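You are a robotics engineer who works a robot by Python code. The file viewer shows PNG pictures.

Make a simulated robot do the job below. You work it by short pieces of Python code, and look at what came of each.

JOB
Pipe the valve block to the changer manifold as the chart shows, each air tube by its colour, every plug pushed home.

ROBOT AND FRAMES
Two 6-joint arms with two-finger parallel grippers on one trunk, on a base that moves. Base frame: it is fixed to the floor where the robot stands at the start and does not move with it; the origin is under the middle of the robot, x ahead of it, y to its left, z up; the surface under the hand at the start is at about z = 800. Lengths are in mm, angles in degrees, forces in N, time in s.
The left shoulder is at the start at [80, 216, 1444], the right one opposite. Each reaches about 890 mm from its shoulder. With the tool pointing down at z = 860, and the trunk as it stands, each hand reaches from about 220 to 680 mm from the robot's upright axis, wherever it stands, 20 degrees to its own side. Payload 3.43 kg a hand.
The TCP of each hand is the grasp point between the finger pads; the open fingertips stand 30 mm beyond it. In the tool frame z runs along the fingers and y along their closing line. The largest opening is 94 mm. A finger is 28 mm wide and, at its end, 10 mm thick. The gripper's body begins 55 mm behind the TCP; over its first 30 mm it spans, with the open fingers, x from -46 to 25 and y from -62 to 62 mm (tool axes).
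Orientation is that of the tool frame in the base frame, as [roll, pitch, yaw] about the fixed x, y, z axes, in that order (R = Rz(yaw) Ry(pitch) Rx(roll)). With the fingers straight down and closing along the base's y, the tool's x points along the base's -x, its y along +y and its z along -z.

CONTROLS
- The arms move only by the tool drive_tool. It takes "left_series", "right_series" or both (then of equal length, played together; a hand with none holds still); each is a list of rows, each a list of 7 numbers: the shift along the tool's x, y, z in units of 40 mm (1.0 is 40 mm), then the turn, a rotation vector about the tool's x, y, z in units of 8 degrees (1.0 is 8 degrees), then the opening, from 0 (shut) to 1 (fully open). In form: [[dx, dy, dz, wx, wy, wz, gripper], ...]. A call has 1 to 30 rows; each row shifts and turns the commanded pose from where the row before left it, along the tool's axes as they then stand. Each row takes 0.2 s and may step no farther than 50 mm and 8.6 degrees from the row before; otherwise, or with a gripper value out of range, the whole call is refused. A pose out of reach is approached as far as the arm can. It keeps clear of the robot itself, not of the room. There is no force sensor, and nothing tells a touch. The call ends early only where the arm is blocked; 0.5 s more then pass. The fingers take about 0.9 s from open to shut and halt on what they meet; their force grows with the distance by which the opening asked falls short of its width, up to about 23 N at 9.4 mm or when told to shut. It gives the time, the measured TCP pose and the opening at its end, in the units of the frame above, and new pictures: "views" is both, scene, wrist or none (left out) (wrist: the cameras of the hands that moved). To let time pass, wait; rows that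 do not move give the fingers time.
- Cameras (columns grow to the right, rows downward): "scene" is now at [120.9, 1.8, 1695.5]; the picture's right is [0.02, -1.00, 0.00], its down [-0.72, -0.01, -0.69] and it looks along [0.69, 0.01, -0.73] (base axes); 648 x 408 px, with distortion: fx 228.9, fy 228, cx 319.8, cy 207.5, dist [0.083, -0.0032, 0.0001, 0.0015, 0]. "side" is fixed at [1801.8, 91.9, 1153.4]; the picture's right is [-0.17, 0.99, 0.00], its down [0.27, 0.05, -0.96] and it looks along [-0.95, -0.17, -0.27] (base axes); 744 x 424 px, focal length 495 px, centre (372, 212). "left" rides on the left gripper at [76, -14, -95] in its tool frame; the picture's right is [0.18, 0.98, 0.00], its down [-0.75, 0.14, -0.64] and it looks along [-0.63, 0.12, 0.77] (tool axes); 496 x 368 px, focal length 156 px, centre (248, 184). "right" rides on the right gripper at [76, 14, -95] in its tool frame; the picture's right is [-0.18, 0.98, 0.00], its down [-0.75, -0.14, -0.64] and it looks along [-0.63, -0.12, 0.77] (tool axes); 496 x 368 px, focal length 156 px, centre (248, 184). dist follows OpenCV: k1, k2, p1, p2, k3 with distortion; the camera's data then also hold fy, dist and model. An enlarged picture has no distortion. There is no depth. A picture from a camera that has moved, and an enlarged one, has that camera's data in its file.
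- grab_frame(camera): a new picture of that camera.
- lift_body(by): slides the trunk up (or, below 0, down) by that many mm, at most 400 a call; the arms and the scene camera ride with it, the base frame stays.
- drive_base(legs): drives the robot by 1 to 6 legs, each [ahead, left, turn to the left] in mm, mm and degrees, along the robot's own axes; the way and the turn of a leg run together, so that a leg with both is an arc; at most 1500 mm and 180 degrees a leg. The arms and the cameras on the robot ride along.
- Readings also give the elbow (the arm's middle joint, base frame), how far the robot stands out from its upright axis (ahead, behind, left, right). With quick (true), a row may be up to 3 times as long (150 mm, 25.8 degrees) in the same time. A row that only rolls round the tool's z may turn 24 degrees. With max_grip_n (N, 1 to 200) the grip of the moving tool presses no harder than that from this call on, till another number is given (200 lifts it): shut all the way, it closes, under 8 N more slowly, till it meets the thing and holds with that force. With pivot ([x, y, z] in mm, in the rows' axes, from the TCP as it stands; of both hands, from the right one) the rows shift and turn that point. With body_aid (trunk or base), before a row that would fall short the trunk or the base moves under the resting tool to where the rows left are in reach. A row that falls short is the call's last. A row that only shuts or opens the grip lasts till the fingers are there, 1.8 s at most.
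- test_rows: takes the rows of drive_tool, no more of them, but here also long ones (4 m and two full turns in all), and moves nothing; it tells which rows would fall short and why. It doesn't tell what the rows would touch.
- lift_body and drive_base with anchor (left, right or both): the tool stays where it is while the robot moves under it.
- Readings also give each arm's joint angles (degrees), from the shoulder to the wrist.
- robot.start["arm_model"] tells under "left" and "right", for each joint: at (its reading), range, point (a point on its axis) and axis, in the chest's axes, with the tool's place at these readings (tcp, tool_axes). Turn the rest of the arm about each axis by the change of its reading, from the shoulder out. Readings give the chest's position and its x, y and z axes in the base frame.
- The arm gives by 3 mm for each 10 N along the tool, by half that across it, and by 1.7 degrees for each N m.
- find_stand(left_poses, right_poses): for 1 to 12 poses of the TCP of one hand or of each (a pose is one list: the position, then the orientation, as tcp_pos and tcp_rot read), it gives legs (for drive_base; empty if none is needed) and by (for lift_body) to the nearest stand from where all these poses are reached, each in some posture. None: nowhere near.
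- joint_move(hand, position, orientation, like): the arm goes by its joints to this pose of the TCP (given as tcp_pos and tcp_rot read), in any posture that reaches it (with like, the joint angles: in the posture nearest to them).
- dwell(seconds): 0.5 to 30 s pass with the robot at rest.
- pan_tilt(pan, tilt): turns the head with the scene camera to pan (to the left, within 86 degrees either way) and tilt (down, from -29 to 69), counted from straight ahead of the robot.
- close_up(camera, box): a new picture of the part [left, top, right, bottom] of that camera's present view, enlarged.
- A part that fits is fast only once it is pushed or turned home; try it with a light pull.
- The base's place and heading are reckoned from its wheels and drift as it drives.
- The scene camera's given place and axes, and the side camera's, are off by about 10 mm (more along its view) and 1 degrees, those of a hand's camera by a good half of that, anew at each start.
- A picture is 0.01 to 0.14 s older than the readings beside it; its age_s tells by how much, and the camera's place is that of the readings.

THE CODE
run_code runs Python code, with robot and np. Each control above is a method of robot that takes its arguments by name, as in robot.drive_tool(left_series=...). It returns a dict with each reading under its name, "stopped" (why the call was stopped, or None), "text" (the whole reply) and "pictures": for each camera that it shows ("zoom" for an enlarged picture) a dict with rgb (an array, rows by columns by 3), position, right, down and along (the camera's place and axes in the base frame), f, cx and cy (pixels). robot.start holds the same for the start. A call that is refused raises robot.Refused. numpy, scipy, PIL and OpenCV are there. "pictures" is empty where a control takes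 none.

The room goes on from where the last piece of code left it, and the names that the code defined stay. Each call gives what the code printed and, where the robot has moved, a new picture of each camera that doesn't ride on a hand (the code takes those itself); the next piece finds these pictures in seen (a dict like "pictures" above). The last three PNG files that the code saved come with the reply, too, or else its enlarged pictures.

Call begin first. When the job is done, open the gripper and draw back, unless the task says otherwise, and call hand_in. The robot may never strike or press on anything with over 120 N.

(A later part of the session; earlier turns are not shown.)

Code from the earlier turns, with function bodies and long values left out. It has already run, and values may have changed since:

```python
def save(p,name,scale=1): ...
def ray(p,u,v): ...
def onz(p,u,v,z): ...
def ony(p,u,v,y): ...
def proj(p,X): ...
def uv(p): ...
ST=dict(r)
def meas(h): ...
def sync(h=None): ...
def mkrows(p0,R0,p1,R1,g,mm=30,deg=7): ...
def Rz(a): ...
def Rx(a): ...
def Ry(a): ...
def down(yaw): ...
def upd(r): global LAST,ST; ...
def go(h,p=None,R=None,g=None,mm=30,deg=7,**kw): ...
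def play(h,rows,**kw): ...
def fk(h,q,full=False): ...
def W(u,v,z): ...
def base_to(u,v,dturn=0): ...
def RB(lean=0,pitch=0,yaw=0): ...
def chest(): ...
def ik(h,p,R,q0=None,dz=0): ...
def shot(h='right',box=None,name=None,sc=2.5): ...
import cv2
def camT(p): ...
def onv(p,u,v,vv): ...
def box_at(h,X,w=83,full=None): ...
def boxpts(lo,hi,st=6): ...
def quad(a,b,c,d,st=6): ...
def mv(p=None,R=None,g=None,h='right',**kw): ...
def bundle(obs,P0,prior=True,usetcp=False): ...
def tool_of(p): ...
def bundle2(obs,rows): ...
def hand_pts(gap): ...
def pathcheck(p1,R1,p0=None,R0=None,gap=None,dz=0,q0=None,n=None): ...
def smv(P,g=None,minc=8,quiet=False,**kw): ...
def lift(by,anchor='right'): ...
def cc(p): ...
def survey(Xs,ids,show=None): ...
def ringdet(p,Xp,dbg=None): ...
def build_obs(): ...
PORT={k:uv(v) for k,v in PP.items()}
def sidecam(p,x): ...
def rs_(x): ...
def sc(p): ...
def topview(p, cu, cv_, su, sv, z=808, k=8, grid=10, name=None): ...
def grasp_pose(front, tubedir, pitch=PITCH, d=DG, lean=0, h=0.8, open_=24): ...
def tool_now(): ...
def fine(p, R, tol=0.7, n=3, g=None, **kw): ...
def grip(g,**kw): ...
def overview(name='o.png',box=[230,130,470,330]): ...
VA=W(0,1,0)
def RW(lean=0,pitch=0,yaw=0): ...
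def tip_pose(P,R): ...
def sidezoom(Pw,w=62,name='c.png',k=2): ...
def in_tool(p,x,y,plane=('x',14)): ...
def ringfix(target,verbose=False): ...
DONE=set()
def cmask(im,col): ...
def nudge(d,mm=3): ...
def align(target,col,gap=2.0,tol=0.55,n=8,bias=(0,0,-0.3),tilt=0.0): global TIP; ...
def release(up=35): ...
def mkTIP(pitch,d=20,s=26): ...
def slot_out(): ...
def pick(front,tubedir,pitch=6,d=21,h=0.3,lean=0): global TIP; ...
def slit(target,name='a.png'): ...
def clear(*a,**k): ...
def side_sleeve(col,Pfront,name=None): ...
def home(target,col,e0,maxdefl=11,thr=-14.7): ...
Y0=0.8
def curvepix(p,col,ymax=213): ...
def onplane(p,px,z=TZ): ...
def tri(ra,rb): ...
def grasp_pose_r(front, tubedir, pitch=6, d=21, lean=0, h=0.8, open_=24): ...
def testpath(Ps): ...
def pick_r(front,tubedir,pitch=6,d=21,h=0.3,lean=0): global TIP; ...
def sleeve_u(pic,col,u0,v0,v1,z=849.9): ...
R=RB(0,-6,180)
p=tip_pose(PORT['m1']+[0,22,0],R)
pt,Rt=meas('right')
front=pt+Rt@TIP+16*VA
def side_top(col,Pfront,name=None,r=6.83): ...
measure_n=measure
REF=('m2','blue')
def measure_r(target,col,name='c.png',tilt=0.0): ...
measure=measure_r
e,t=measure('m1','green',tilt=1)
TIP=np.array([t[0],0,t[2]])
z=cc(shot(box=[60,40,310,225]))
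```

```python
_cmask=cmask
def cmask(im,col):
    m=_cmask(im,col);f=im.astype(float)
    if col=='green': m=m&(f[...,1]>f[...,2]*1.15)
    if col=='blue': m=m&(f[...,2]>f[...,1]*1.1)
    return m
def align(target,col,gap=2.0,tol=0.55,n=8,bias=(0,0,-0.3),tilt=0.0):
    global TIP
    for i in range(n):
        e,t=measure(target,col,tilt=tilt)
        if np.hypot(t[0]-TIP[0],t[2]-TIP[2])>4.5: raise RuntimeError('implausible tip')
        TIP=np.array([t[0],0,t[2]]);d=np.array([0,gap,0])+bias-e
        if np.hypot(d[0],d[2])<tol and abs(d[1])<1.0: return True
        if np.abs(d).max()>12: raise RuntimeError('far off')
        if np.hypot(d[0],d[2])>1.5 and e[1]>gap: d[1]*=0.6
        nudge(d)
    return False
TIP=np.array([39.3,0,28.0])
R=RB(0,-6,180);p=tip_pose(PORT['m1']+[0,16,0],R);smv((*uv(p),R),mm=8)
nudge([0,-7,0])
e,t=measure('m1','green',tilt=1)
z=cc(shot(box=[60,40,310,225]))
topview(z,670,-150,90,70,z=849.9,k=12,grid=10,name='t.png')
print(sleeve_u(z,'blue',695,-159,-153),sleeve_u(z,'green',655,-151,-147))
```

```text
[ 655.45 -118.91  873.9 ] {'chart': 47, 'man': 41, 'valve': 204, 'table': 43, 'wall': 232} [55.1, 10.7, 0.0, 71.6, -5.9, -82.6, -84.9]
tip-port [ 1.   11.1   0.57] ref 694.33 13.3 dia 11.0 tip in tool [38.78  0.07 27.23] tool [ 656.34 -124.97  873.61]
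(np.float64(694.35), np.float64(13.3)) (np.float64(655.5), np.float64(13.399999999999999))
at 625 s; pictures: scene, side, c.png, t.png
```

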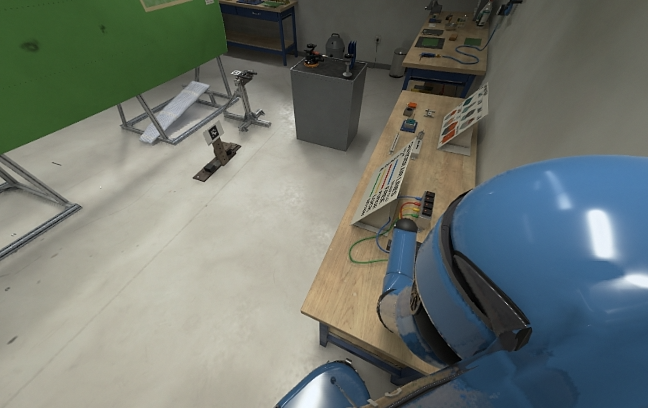

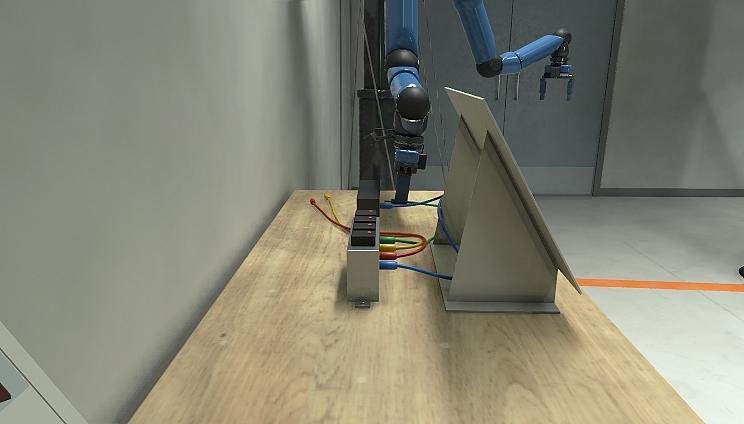

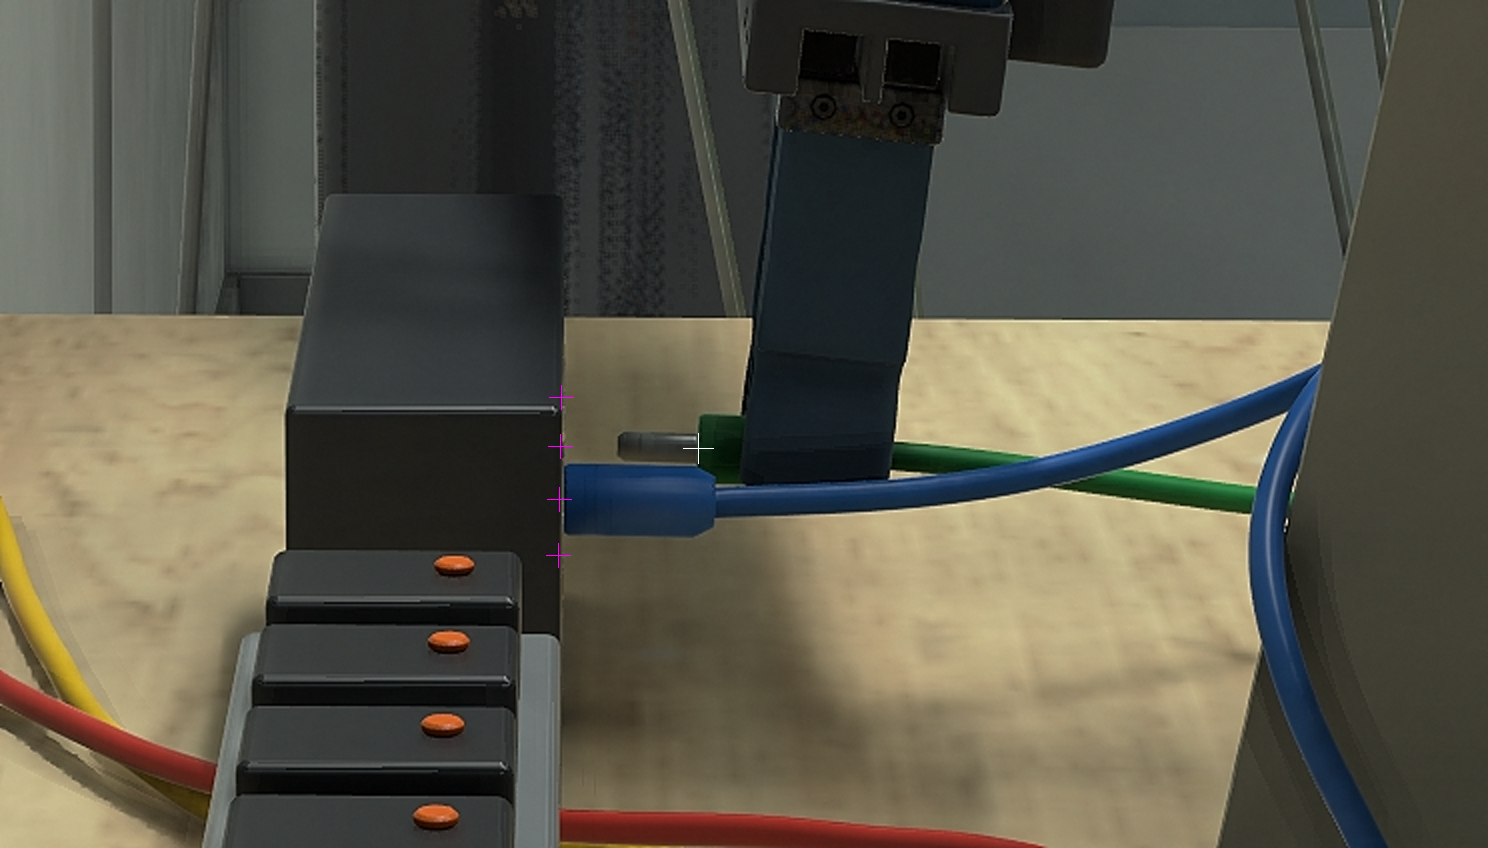

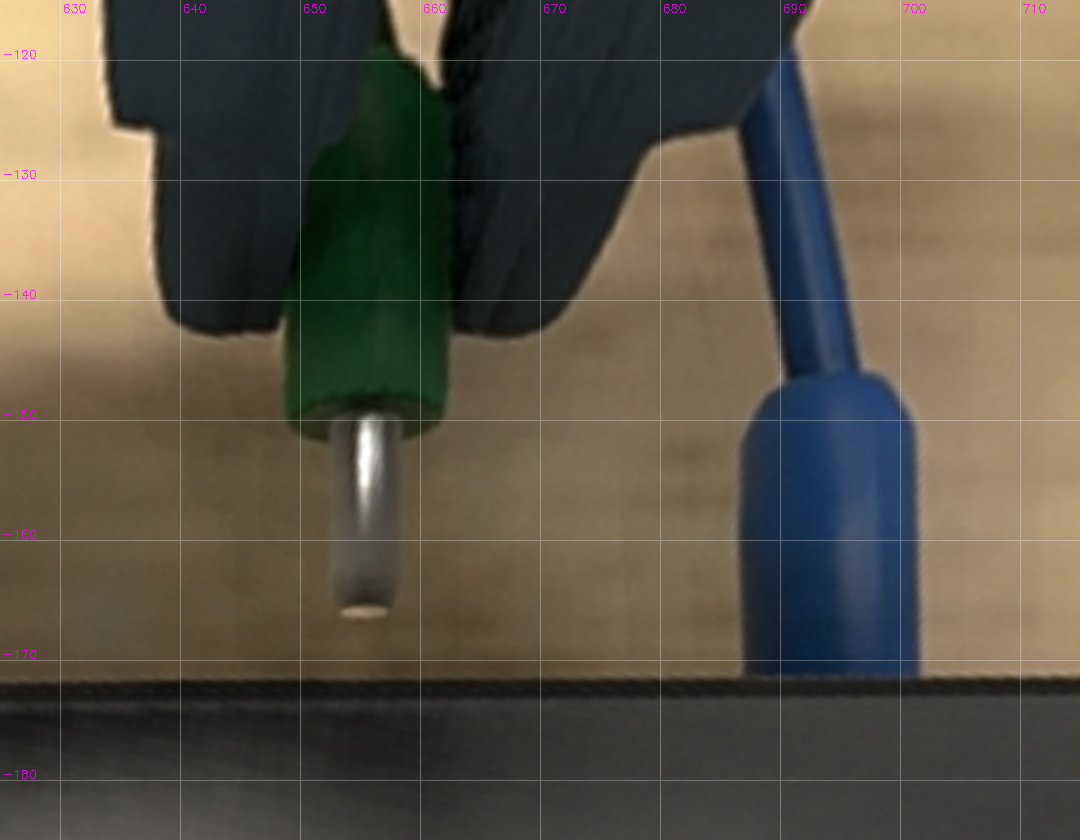

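```python
okk=align('m1','green',gap=2.3,bias=np.array([0,0,0.3]),tilt=1);print(okk)
if okk:
    nudge([0,-7,0],mm=1.5)
    e,t=measure('m1','green')
```

```text
tip-port [ 0.95 11.1   0.42] ref 694.38 13.2 dia 10.8 tip in tool [38.76  0.12 27.38] tool [ 656.34 -124.96  873.62]
tip-port [0.01 1.74 0.62] ref 693.23 13.1 dia 10.3 tip in tool [39.56 -1.02 26.86] tool [ 654.27 -133.58  873.22]
True
tip-port [ 0.04 -3.94  0.12] ref 694.18 13.2 dia 9.8 tip in tool [38.91 -0.02 27.75] tool [ 655.14 -139.94  873.89]
at 627 s; pictures: scene, side, c.png
```

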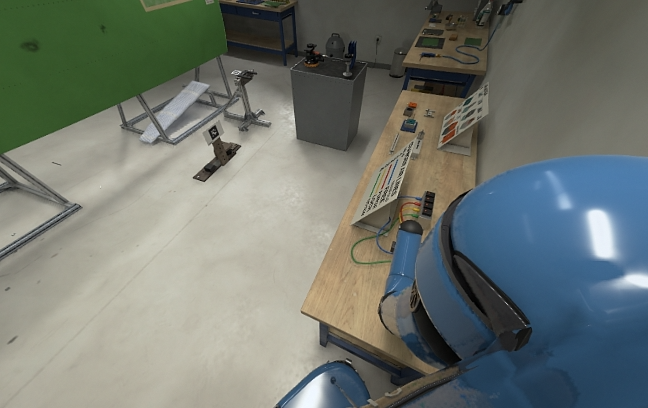

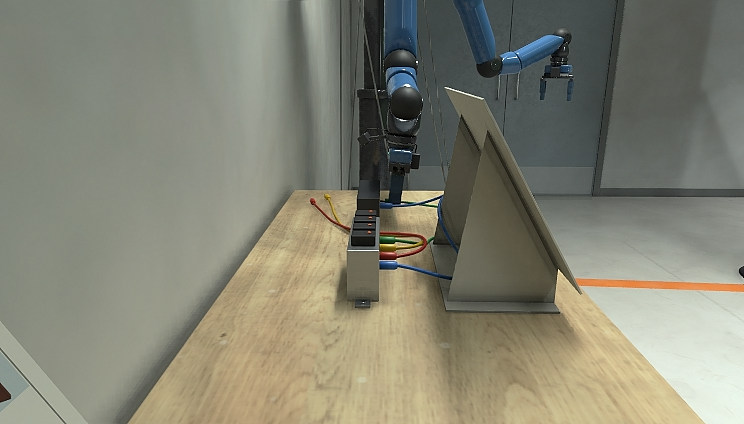

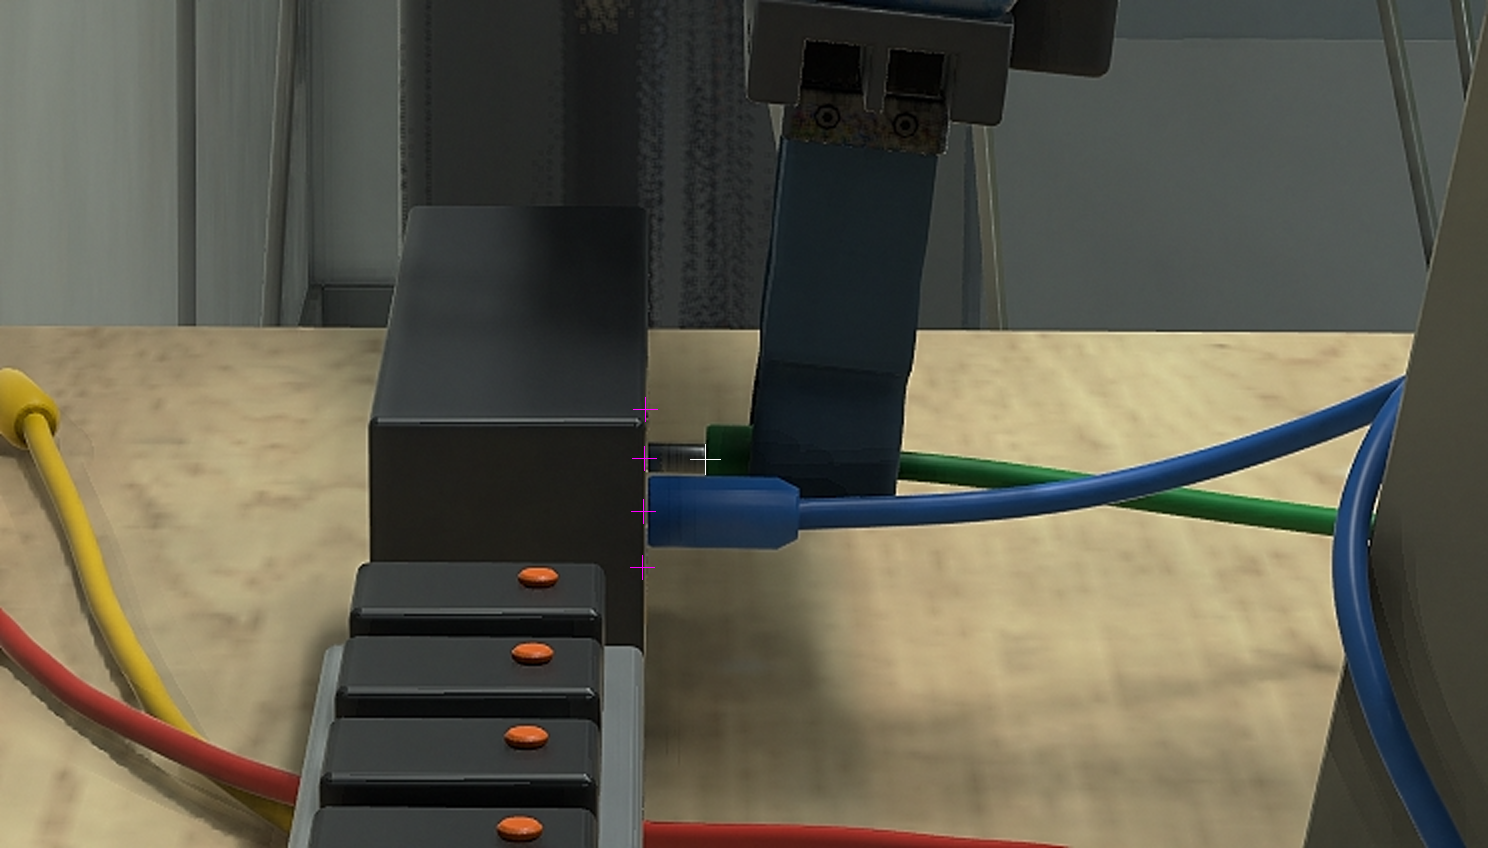

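```python
def home(target,col,e0,maxdefl=11,thr=-14.7):
    cmd=e0;e=[0,e0,0];x0=abs(TIP[0])
    while e[1]>thr:
        if e[1]-(cmd-3)>maxdefl: print('too much resistance');return None
        nudge([0,-3,0],mm=1.0);cmd-=3;e,t=measure(target,col)
        if x0-abs(t[0])>2.8: print('slipping');return None
    nudge([0,-1.5,0],mm=1.0);cmd-=1.5;e,t=measure(target,col);d0=e[1]
    back=(d0-cmd)+2.8
    nudge([0,back,0],mm=1.0);e,t=measure(target,col)
    print('depth pushed',d0,'after pull',e[1])
    nudge([0,-2.6,0],mm=1.0)
    return e[1]<thr
ok=home('m1','green',e[1]);print(ok)
```

```text
tip-port [ 0.08 -5.3  -0.15] ref 692.98 13.2 dia 9.6 tip in tool [38.66 -1.25 27.96] tool [ 654.02 -141.53  873.84]
tip-port [ 0.09 -7.68 -0.04] ref 693.48 13.2 dia 9.6 tip in tool [38.49 -0.77 27.93] tool [ 654.55 -143.95  873.74]
tip-port [  0.01 -10.07   0.17] ref 694.35 13.4 dia 9.9 tip in tool [38.86  0.15 28.01] tool [ 655.3  -146.15  874.31]
tip-port [  0.24 -11.08   0.23] ref 691.98 13.0 dia 9.9 tip in tool [38.76 -2.22 27.28] tool [ 653.12 -147.31  873.61]
tip-port [ -0.09 -14.78   0.09] ref 694.58 13.0 dia 9.9 tip in tool [38.38  0.42 27.88] tool [ 655.4  -151.41  874.22]
tip-port [  0.14 -15.26   0.14] ref 694.38 12.8 dia 9.9 tip in tool [37.93  0.22 27.25] tool [ 655.48 -152.37  873.65]
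tip-port [ -0.14 -15.33   0.07] ref 694.38 13.0 dia 9.9 tip in tool [38.38  0.16 28.02] tool [ 655.24 -151.64  873.82]
depth pushed -15.2648987025961 after pull -15.331307199407178
True
at 635 s; pictures: scene, side, c.png
```

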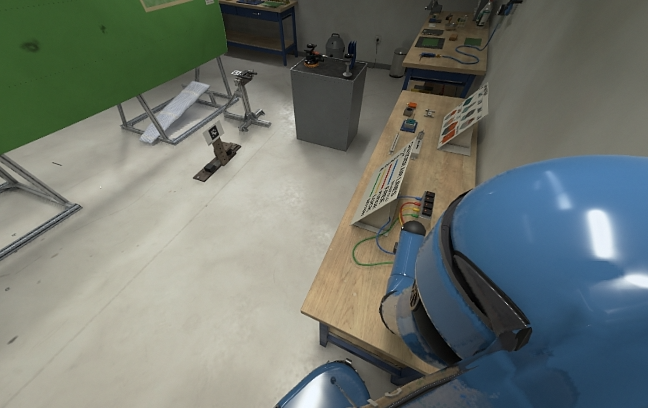

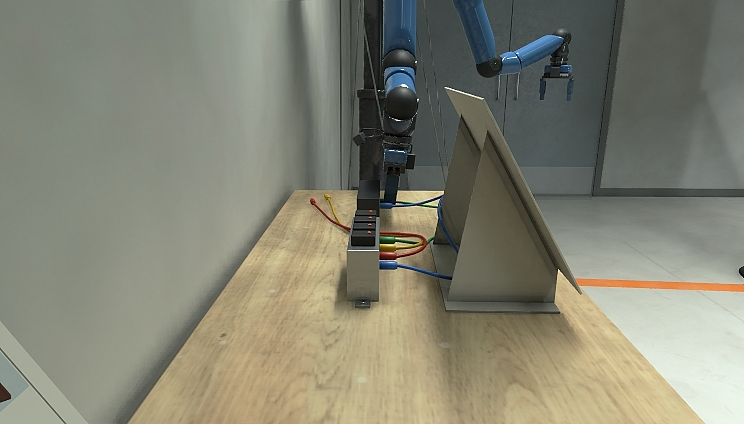

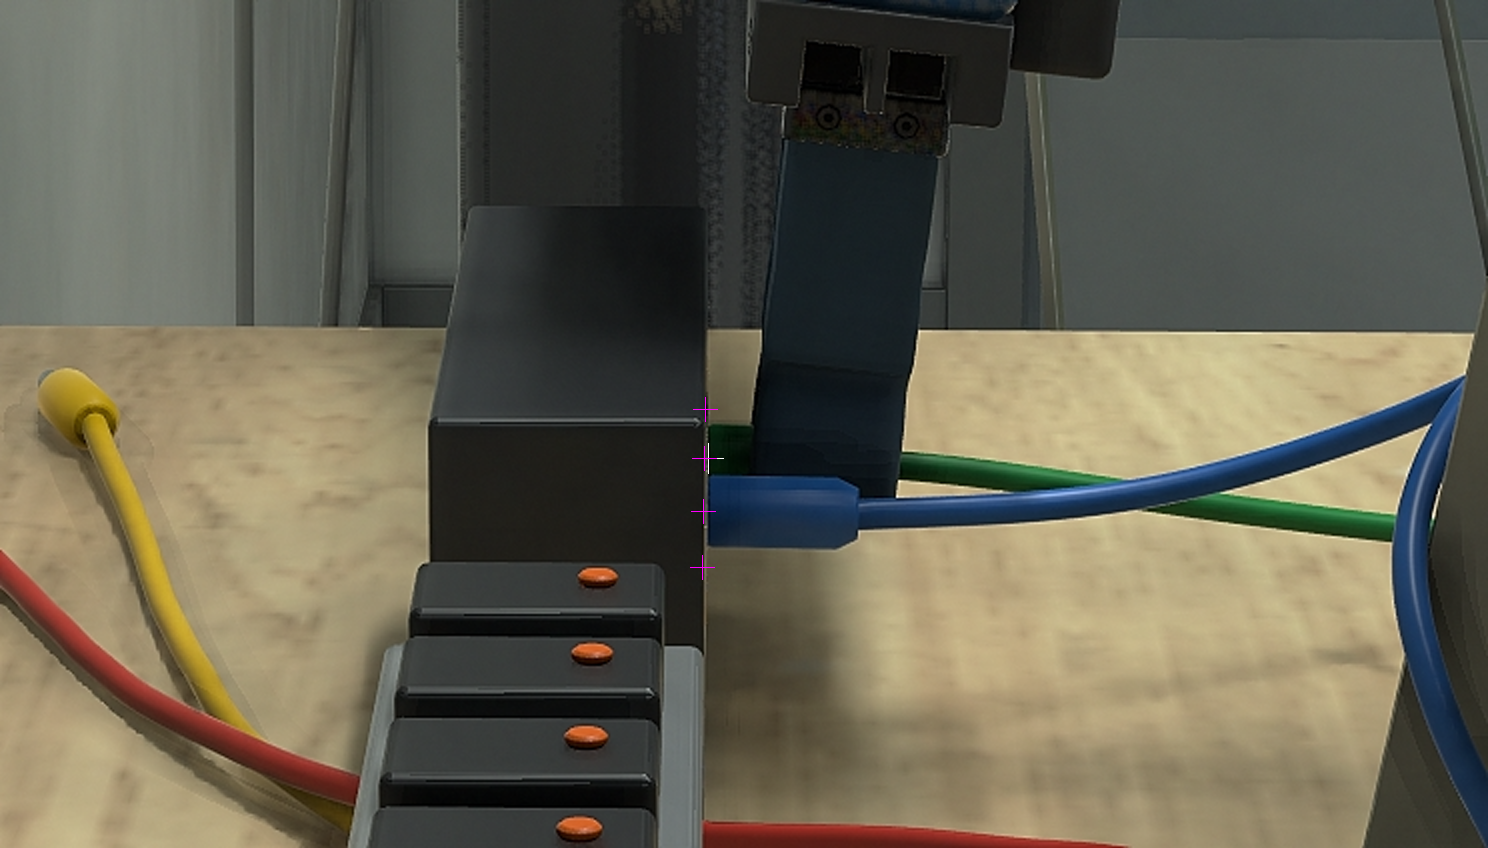

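```python
release();DONE.add('m1');measure=measure_n
smv((650,-135,960,0,0,180))
smv((620,-190,975,0,0,100),quiet=True)
smv((610,-230,965,0,0,20),g=0.3)
p2=cc(shot(name='a.png',sc=2))
smv((570,-290,950,0,0,-60))
p3=cc(shot(name='b.png',sc=2))
topview(p3,540,-330,260,200,z=806,k=4,grid=20,name='t.png');
```

```text
gap 23.6
[ 649.71 -135.33  959.3 ] {'chart': 78, 'man': 30, 'valve': 226, 'table': 105, 'wall': 207} [60.0, 8.5, 0.0, 90.0, -0.2, -98.5, -91.0]
[ 609.25 -229.8   967.  ] {'chart': 133, 'man': 49, 'valve': 270, 'table': 136, 'wall': 164} [74.9, 4.4, 0.0, 96.7, -0.1, -101.2, 54.2]
[ 569.48 -289.37  947.9 ] {'chart': 142, 'man': 45, 'valve': 275, 'table': 120, 'wall': 92} [85.7, 1.5, 0.0, 96.8, 0.2, -98.3, 123.1]
at 647 s; pictures: scene, side, a.png, b.png, t.png
```

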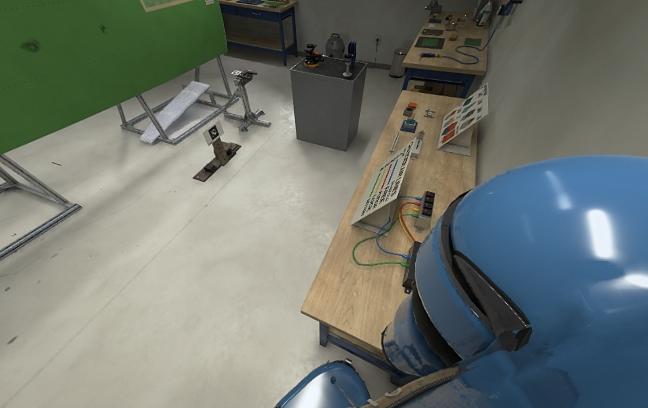

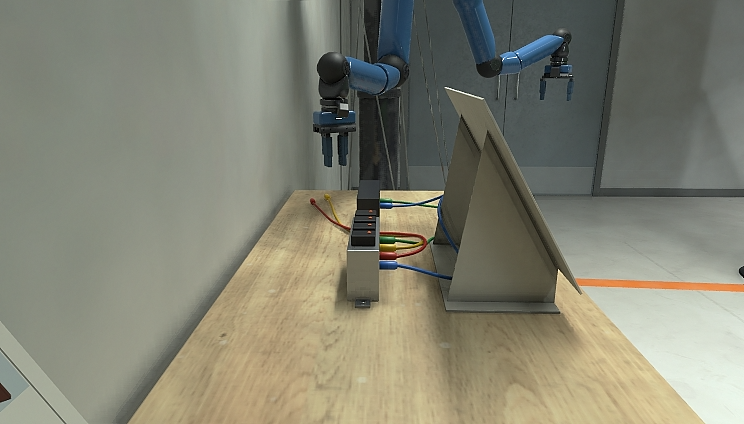

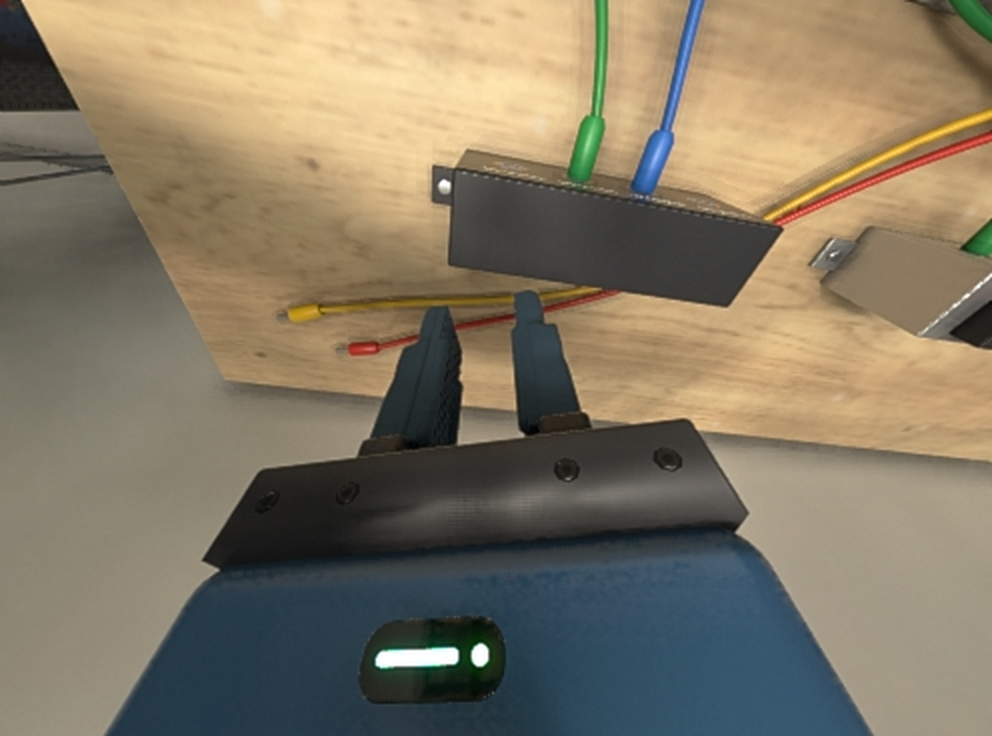

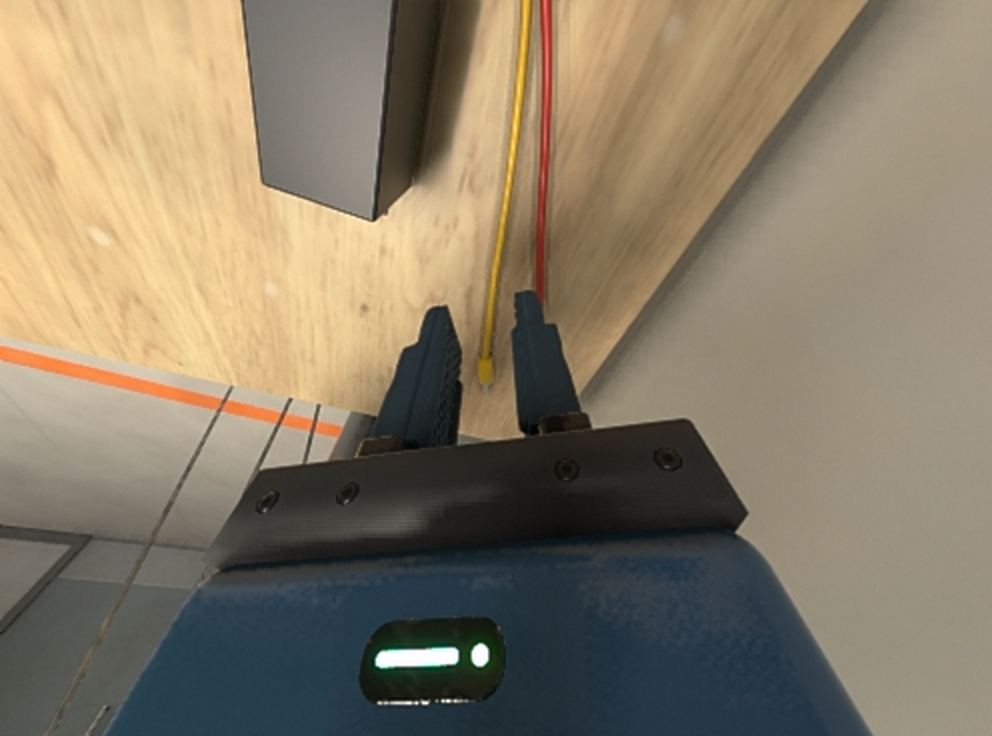

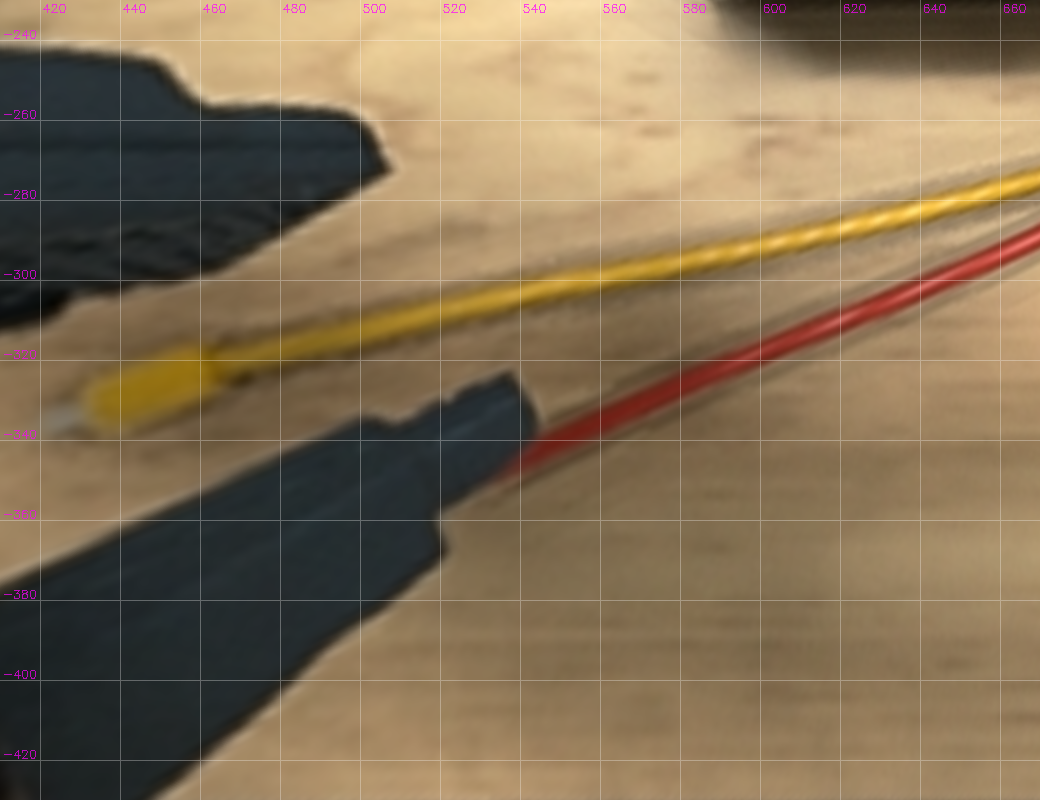

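```python
topview(p2,490,-350,160,120,z=806.3,k=6,grid=10,name='t.png')
for fr in ((478,-375),):
    p,R,_=grasp_pose(fr,25,pitch=6,d=21,h=0.3)
    for dz in (0,30,80): print(dz,clear(p+[0,0,dz],R,24))
    testpath([(p+[0,0,30],R),(p,R)])
```

```text
0 {'q': [99, 4, 73, -6, -79, 117], 'ikerr': 0.0, 'chart': 330, 'man': 90, 'valve': 318, 'table': 0, 'wall': 19}
30 {'q': [99, 2, 80, -5, -85, 116], 'ikerr': 0.0, 'chart': 331, 'man': 101, 'valve': 321, 'table': 30, 'wall': 19}
80 {'q': [99, 1, 91, -5, -94, 115], 'ikerr': 0.0, 'chart': 313, 'man': 132, 'valve': 333, 'table': 80, 'wall': 19}
2 every row is in reach
at 647 s; pictures: scene, side, t.png
```

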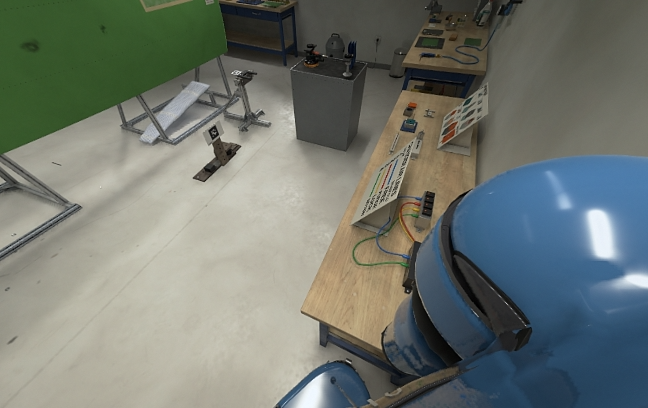

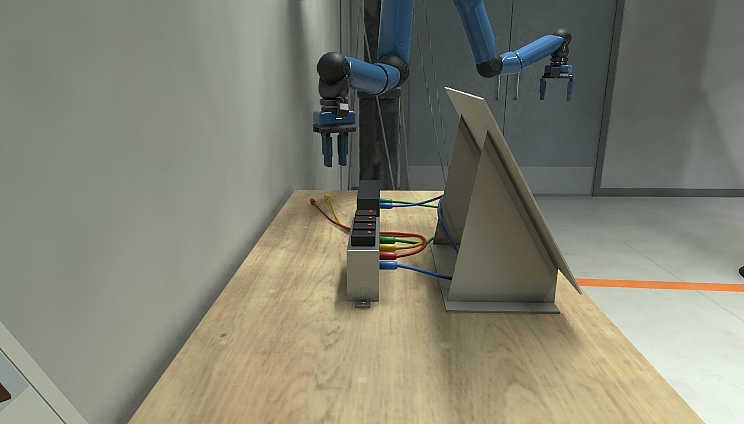

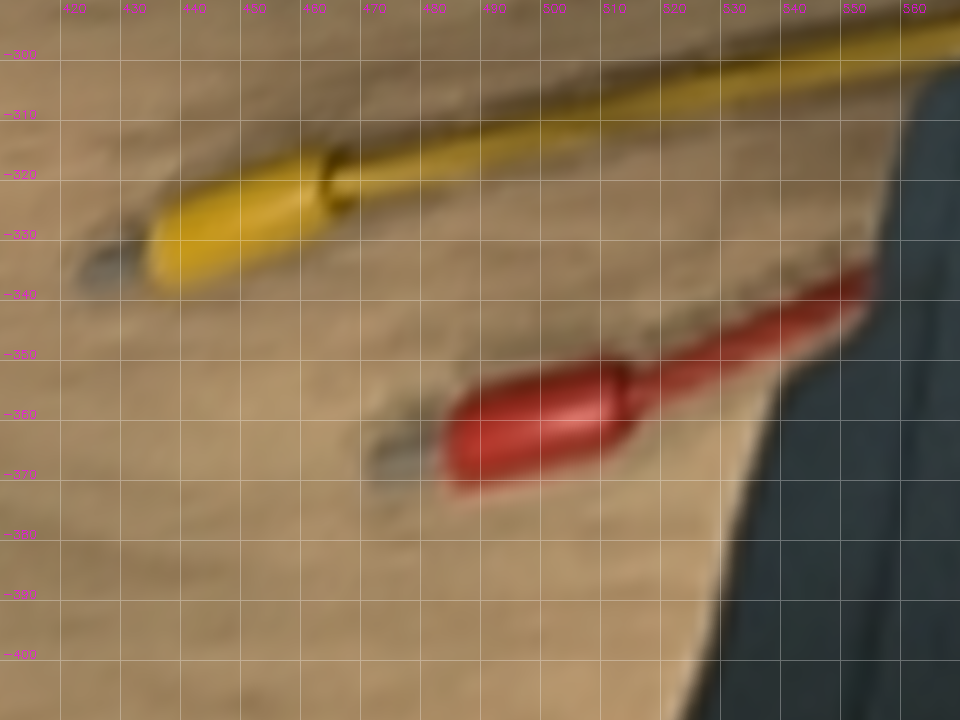

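```python
p,R,_=grasp_pose((486.5,-364),15,pitch=6,d=21,h=0.3)
smv((*uv(p+W(0,12,70)),R),g=0.27,mm=15)
smv((*uv(p+[0,0,22]),R),mm=8)
p2=cc(shot(name='a.png',sc=2))
z=cc(shot(box=box_at('right',W(500,-360,806),130,p2)))
topview(z,505,-360,90,70,z=806.3,k=12,grid=10,name='t.png');
```

```text
[ 509.94 -347.94  902.2 ] {'chart': 241, 'man': 66, 'valve': 287, 'table': 70, 'wall': 38} [96.0, 0.8, 0.0, 88.9, -4.6, -93.2, 128.2]
[ 508.69 -355.43  852.8 ] {'chart': 322, 'man': 95, 'valve': 311, 'table': 22, 'wall': 26} [97.0, 3.1, 0.0, 77.4, -4.7, -84.1, 127.9]
at 650 s; pictures: scene, side, a.png, t.png
```

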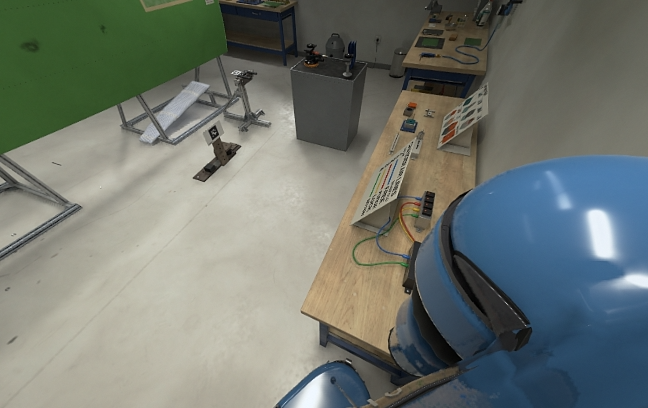

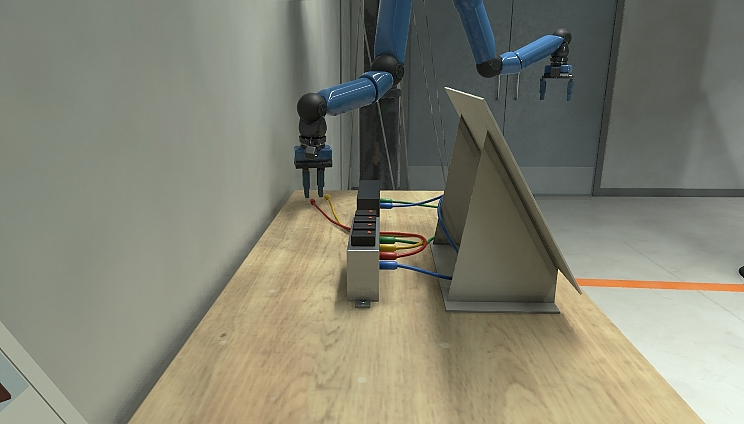

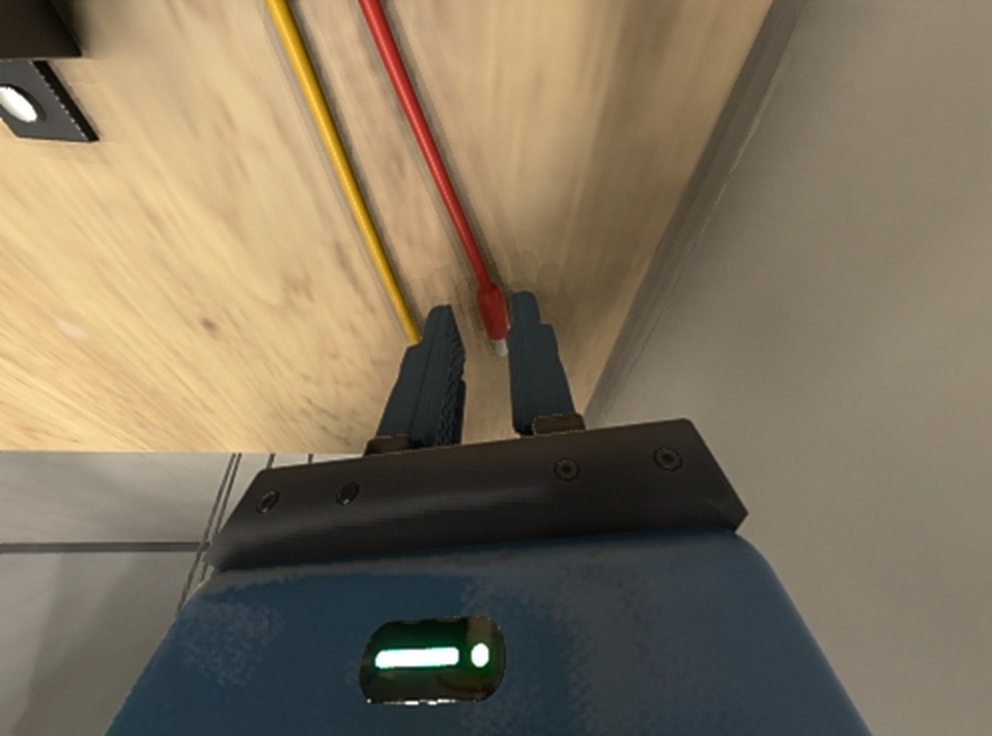

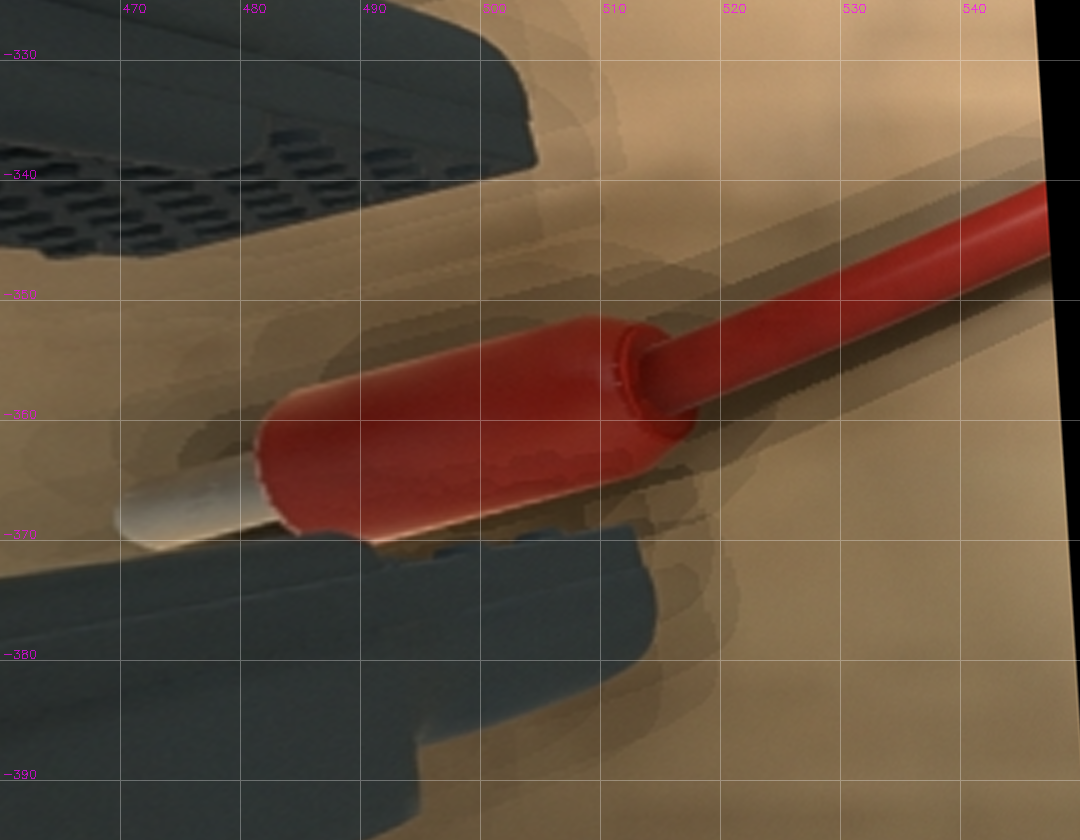

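```python
g=pick((486.6,-364.2),14.5,pitch=6,d=21.5)
PR=[(510,-345,900,0,6,-75),(508,-310,1000,0,6,-70),(500,-240,1015,0,6,-65),(497,-150,1015,0,6,-60),(505,-60,1000,0,6,-50),(545,-50,940,0,6,-28),(595,-95,890,0,6,-8)]
p0,R0=meas('right');q=None
for P in PR:
    p=W(*P[:3]);R=RB(*P[3:]);m,bad,q=pathcheck(p,R,p0,R0,q0=q);print(P,m,bad,q);p0,R0=p,R
testpath([(W(*P[:3]),RB(*P[3:])) for P in PR])
```

```text
{'q': [97, 5, 71, -5, -80, 129], 'ikerr': 0.0, 'chart': 328, 'man': 91, 'valve': 308, 'table': 0, 'wall': 26}
pick err [0.76 1.9  0.46] gap 12.5
(510, -345, 900, 0, 6, -75) {'chart': 308, 'man': 92, 'valve': 310, 'table': 35, 'wall': 33} [] [ 95.   1.   0.  89.  -5. -93. 129.]
(508, -310, 1000, 0, 6, -70) {'chart': 253, 'man': 114, 'valve': 323, 'table': 94, 'wall': 48} [] [  91.   -2.    0.  110.   -5. -112.  127.]
(500, -240, 1015, 0, 6, -65) {'chart': 197, 'man': 123, 'valve': 349, 'table': 177, 'wall': 109} [(np.float64(1.0), [80, -8, 119, -5, -115, 133], 0.0)] [  80.   -8.    0.  119.   -5. -115.  133.]
(497, -150, 1015, 0, 6, -60) {'chart': 147, 'man': 121, 'valve': 356, 'table': 184, 'wall': 174} [(np.float64(0.33), [74, -10, 120, -4, -115, 137], 0.0), (np.float64(0.67), [68, -11, 121, -4, -115, 141], 0.0), (np.float64(1.0), [62, -12, 122, -4, -115, 146], 0.0)] [  62.  -12.    0.  122.   -4. -115.  146.]
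(505, -60, 1000, 0, 6, -50) {'chart': 122, 'man': 125, 'valve': 364, 'table': 169, 'wall': 253} [(np.float64(0.33), [55, -11, 121, -3, -115, 149], 0.0)] [  43.   -9.    0.  117.   -3. -113.  155.]
(545, -50, 940, 0, 6, -28) {'chart': 109, 'man': 113, 'valve': 341, 'table': 109, 'wall': 257} [] [  42.   -5.    0.  102.   -4. -101.  134.]
(595, -95, 890, 0, 6, -8) {'chart': 90, 'man': 63, 'valve': 271, 'table': 59, 'wall': 259} [] [ 51.   1.   0.  86.  -6. -89. 107.]
7 every row is in reach
at 653 s; pictures: scene, side
```

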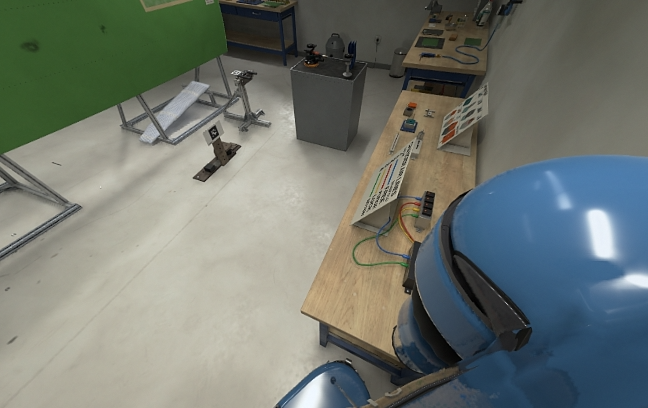

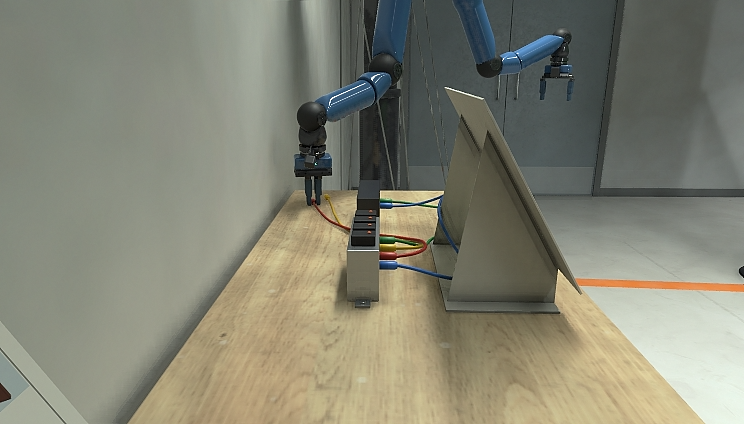

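```python
smv((510,-345,900,0,6,-75),minc=-1,mm=10)
smv((505,-310,1000,0,3,-70),mm=12)
sidezoom(W(750,-200,900),280,'a.png')
smv((495,-230,1015,0,2,-65),mm=12)
sidezoom(W(750,-200,900),280,'c.png');print(ST['right_finger_gap'])
```

```text
[ 509.12 -345.99  899.6 ] {'chart': 308, 'man': 92, 'valve': 310, 'table': 35, 'wall': 33} [95.6, 0.9, 0.0, 88.6, -4.9, -93.2, 128.4]
[ 505.03 -309.96 1000.6 ] {'chart': 259, 'man': 115, 'valve': 325, 'table': 94, 'wall': 47} [92.7, -3.6, 0.0, 111.8, -2.5, -110.1, 125.5]
[ 493.67 -230.12 1018.  ] {'chart': 202, 'man': 123, 'valve': 358, 'table': 175, 'wall': 99} [80.6, -10.9, 0.0, 122.0, -1.1, -112.3, 133.2]
12.5
at 659 s; pictures: scene, side, a.png, c.png
```

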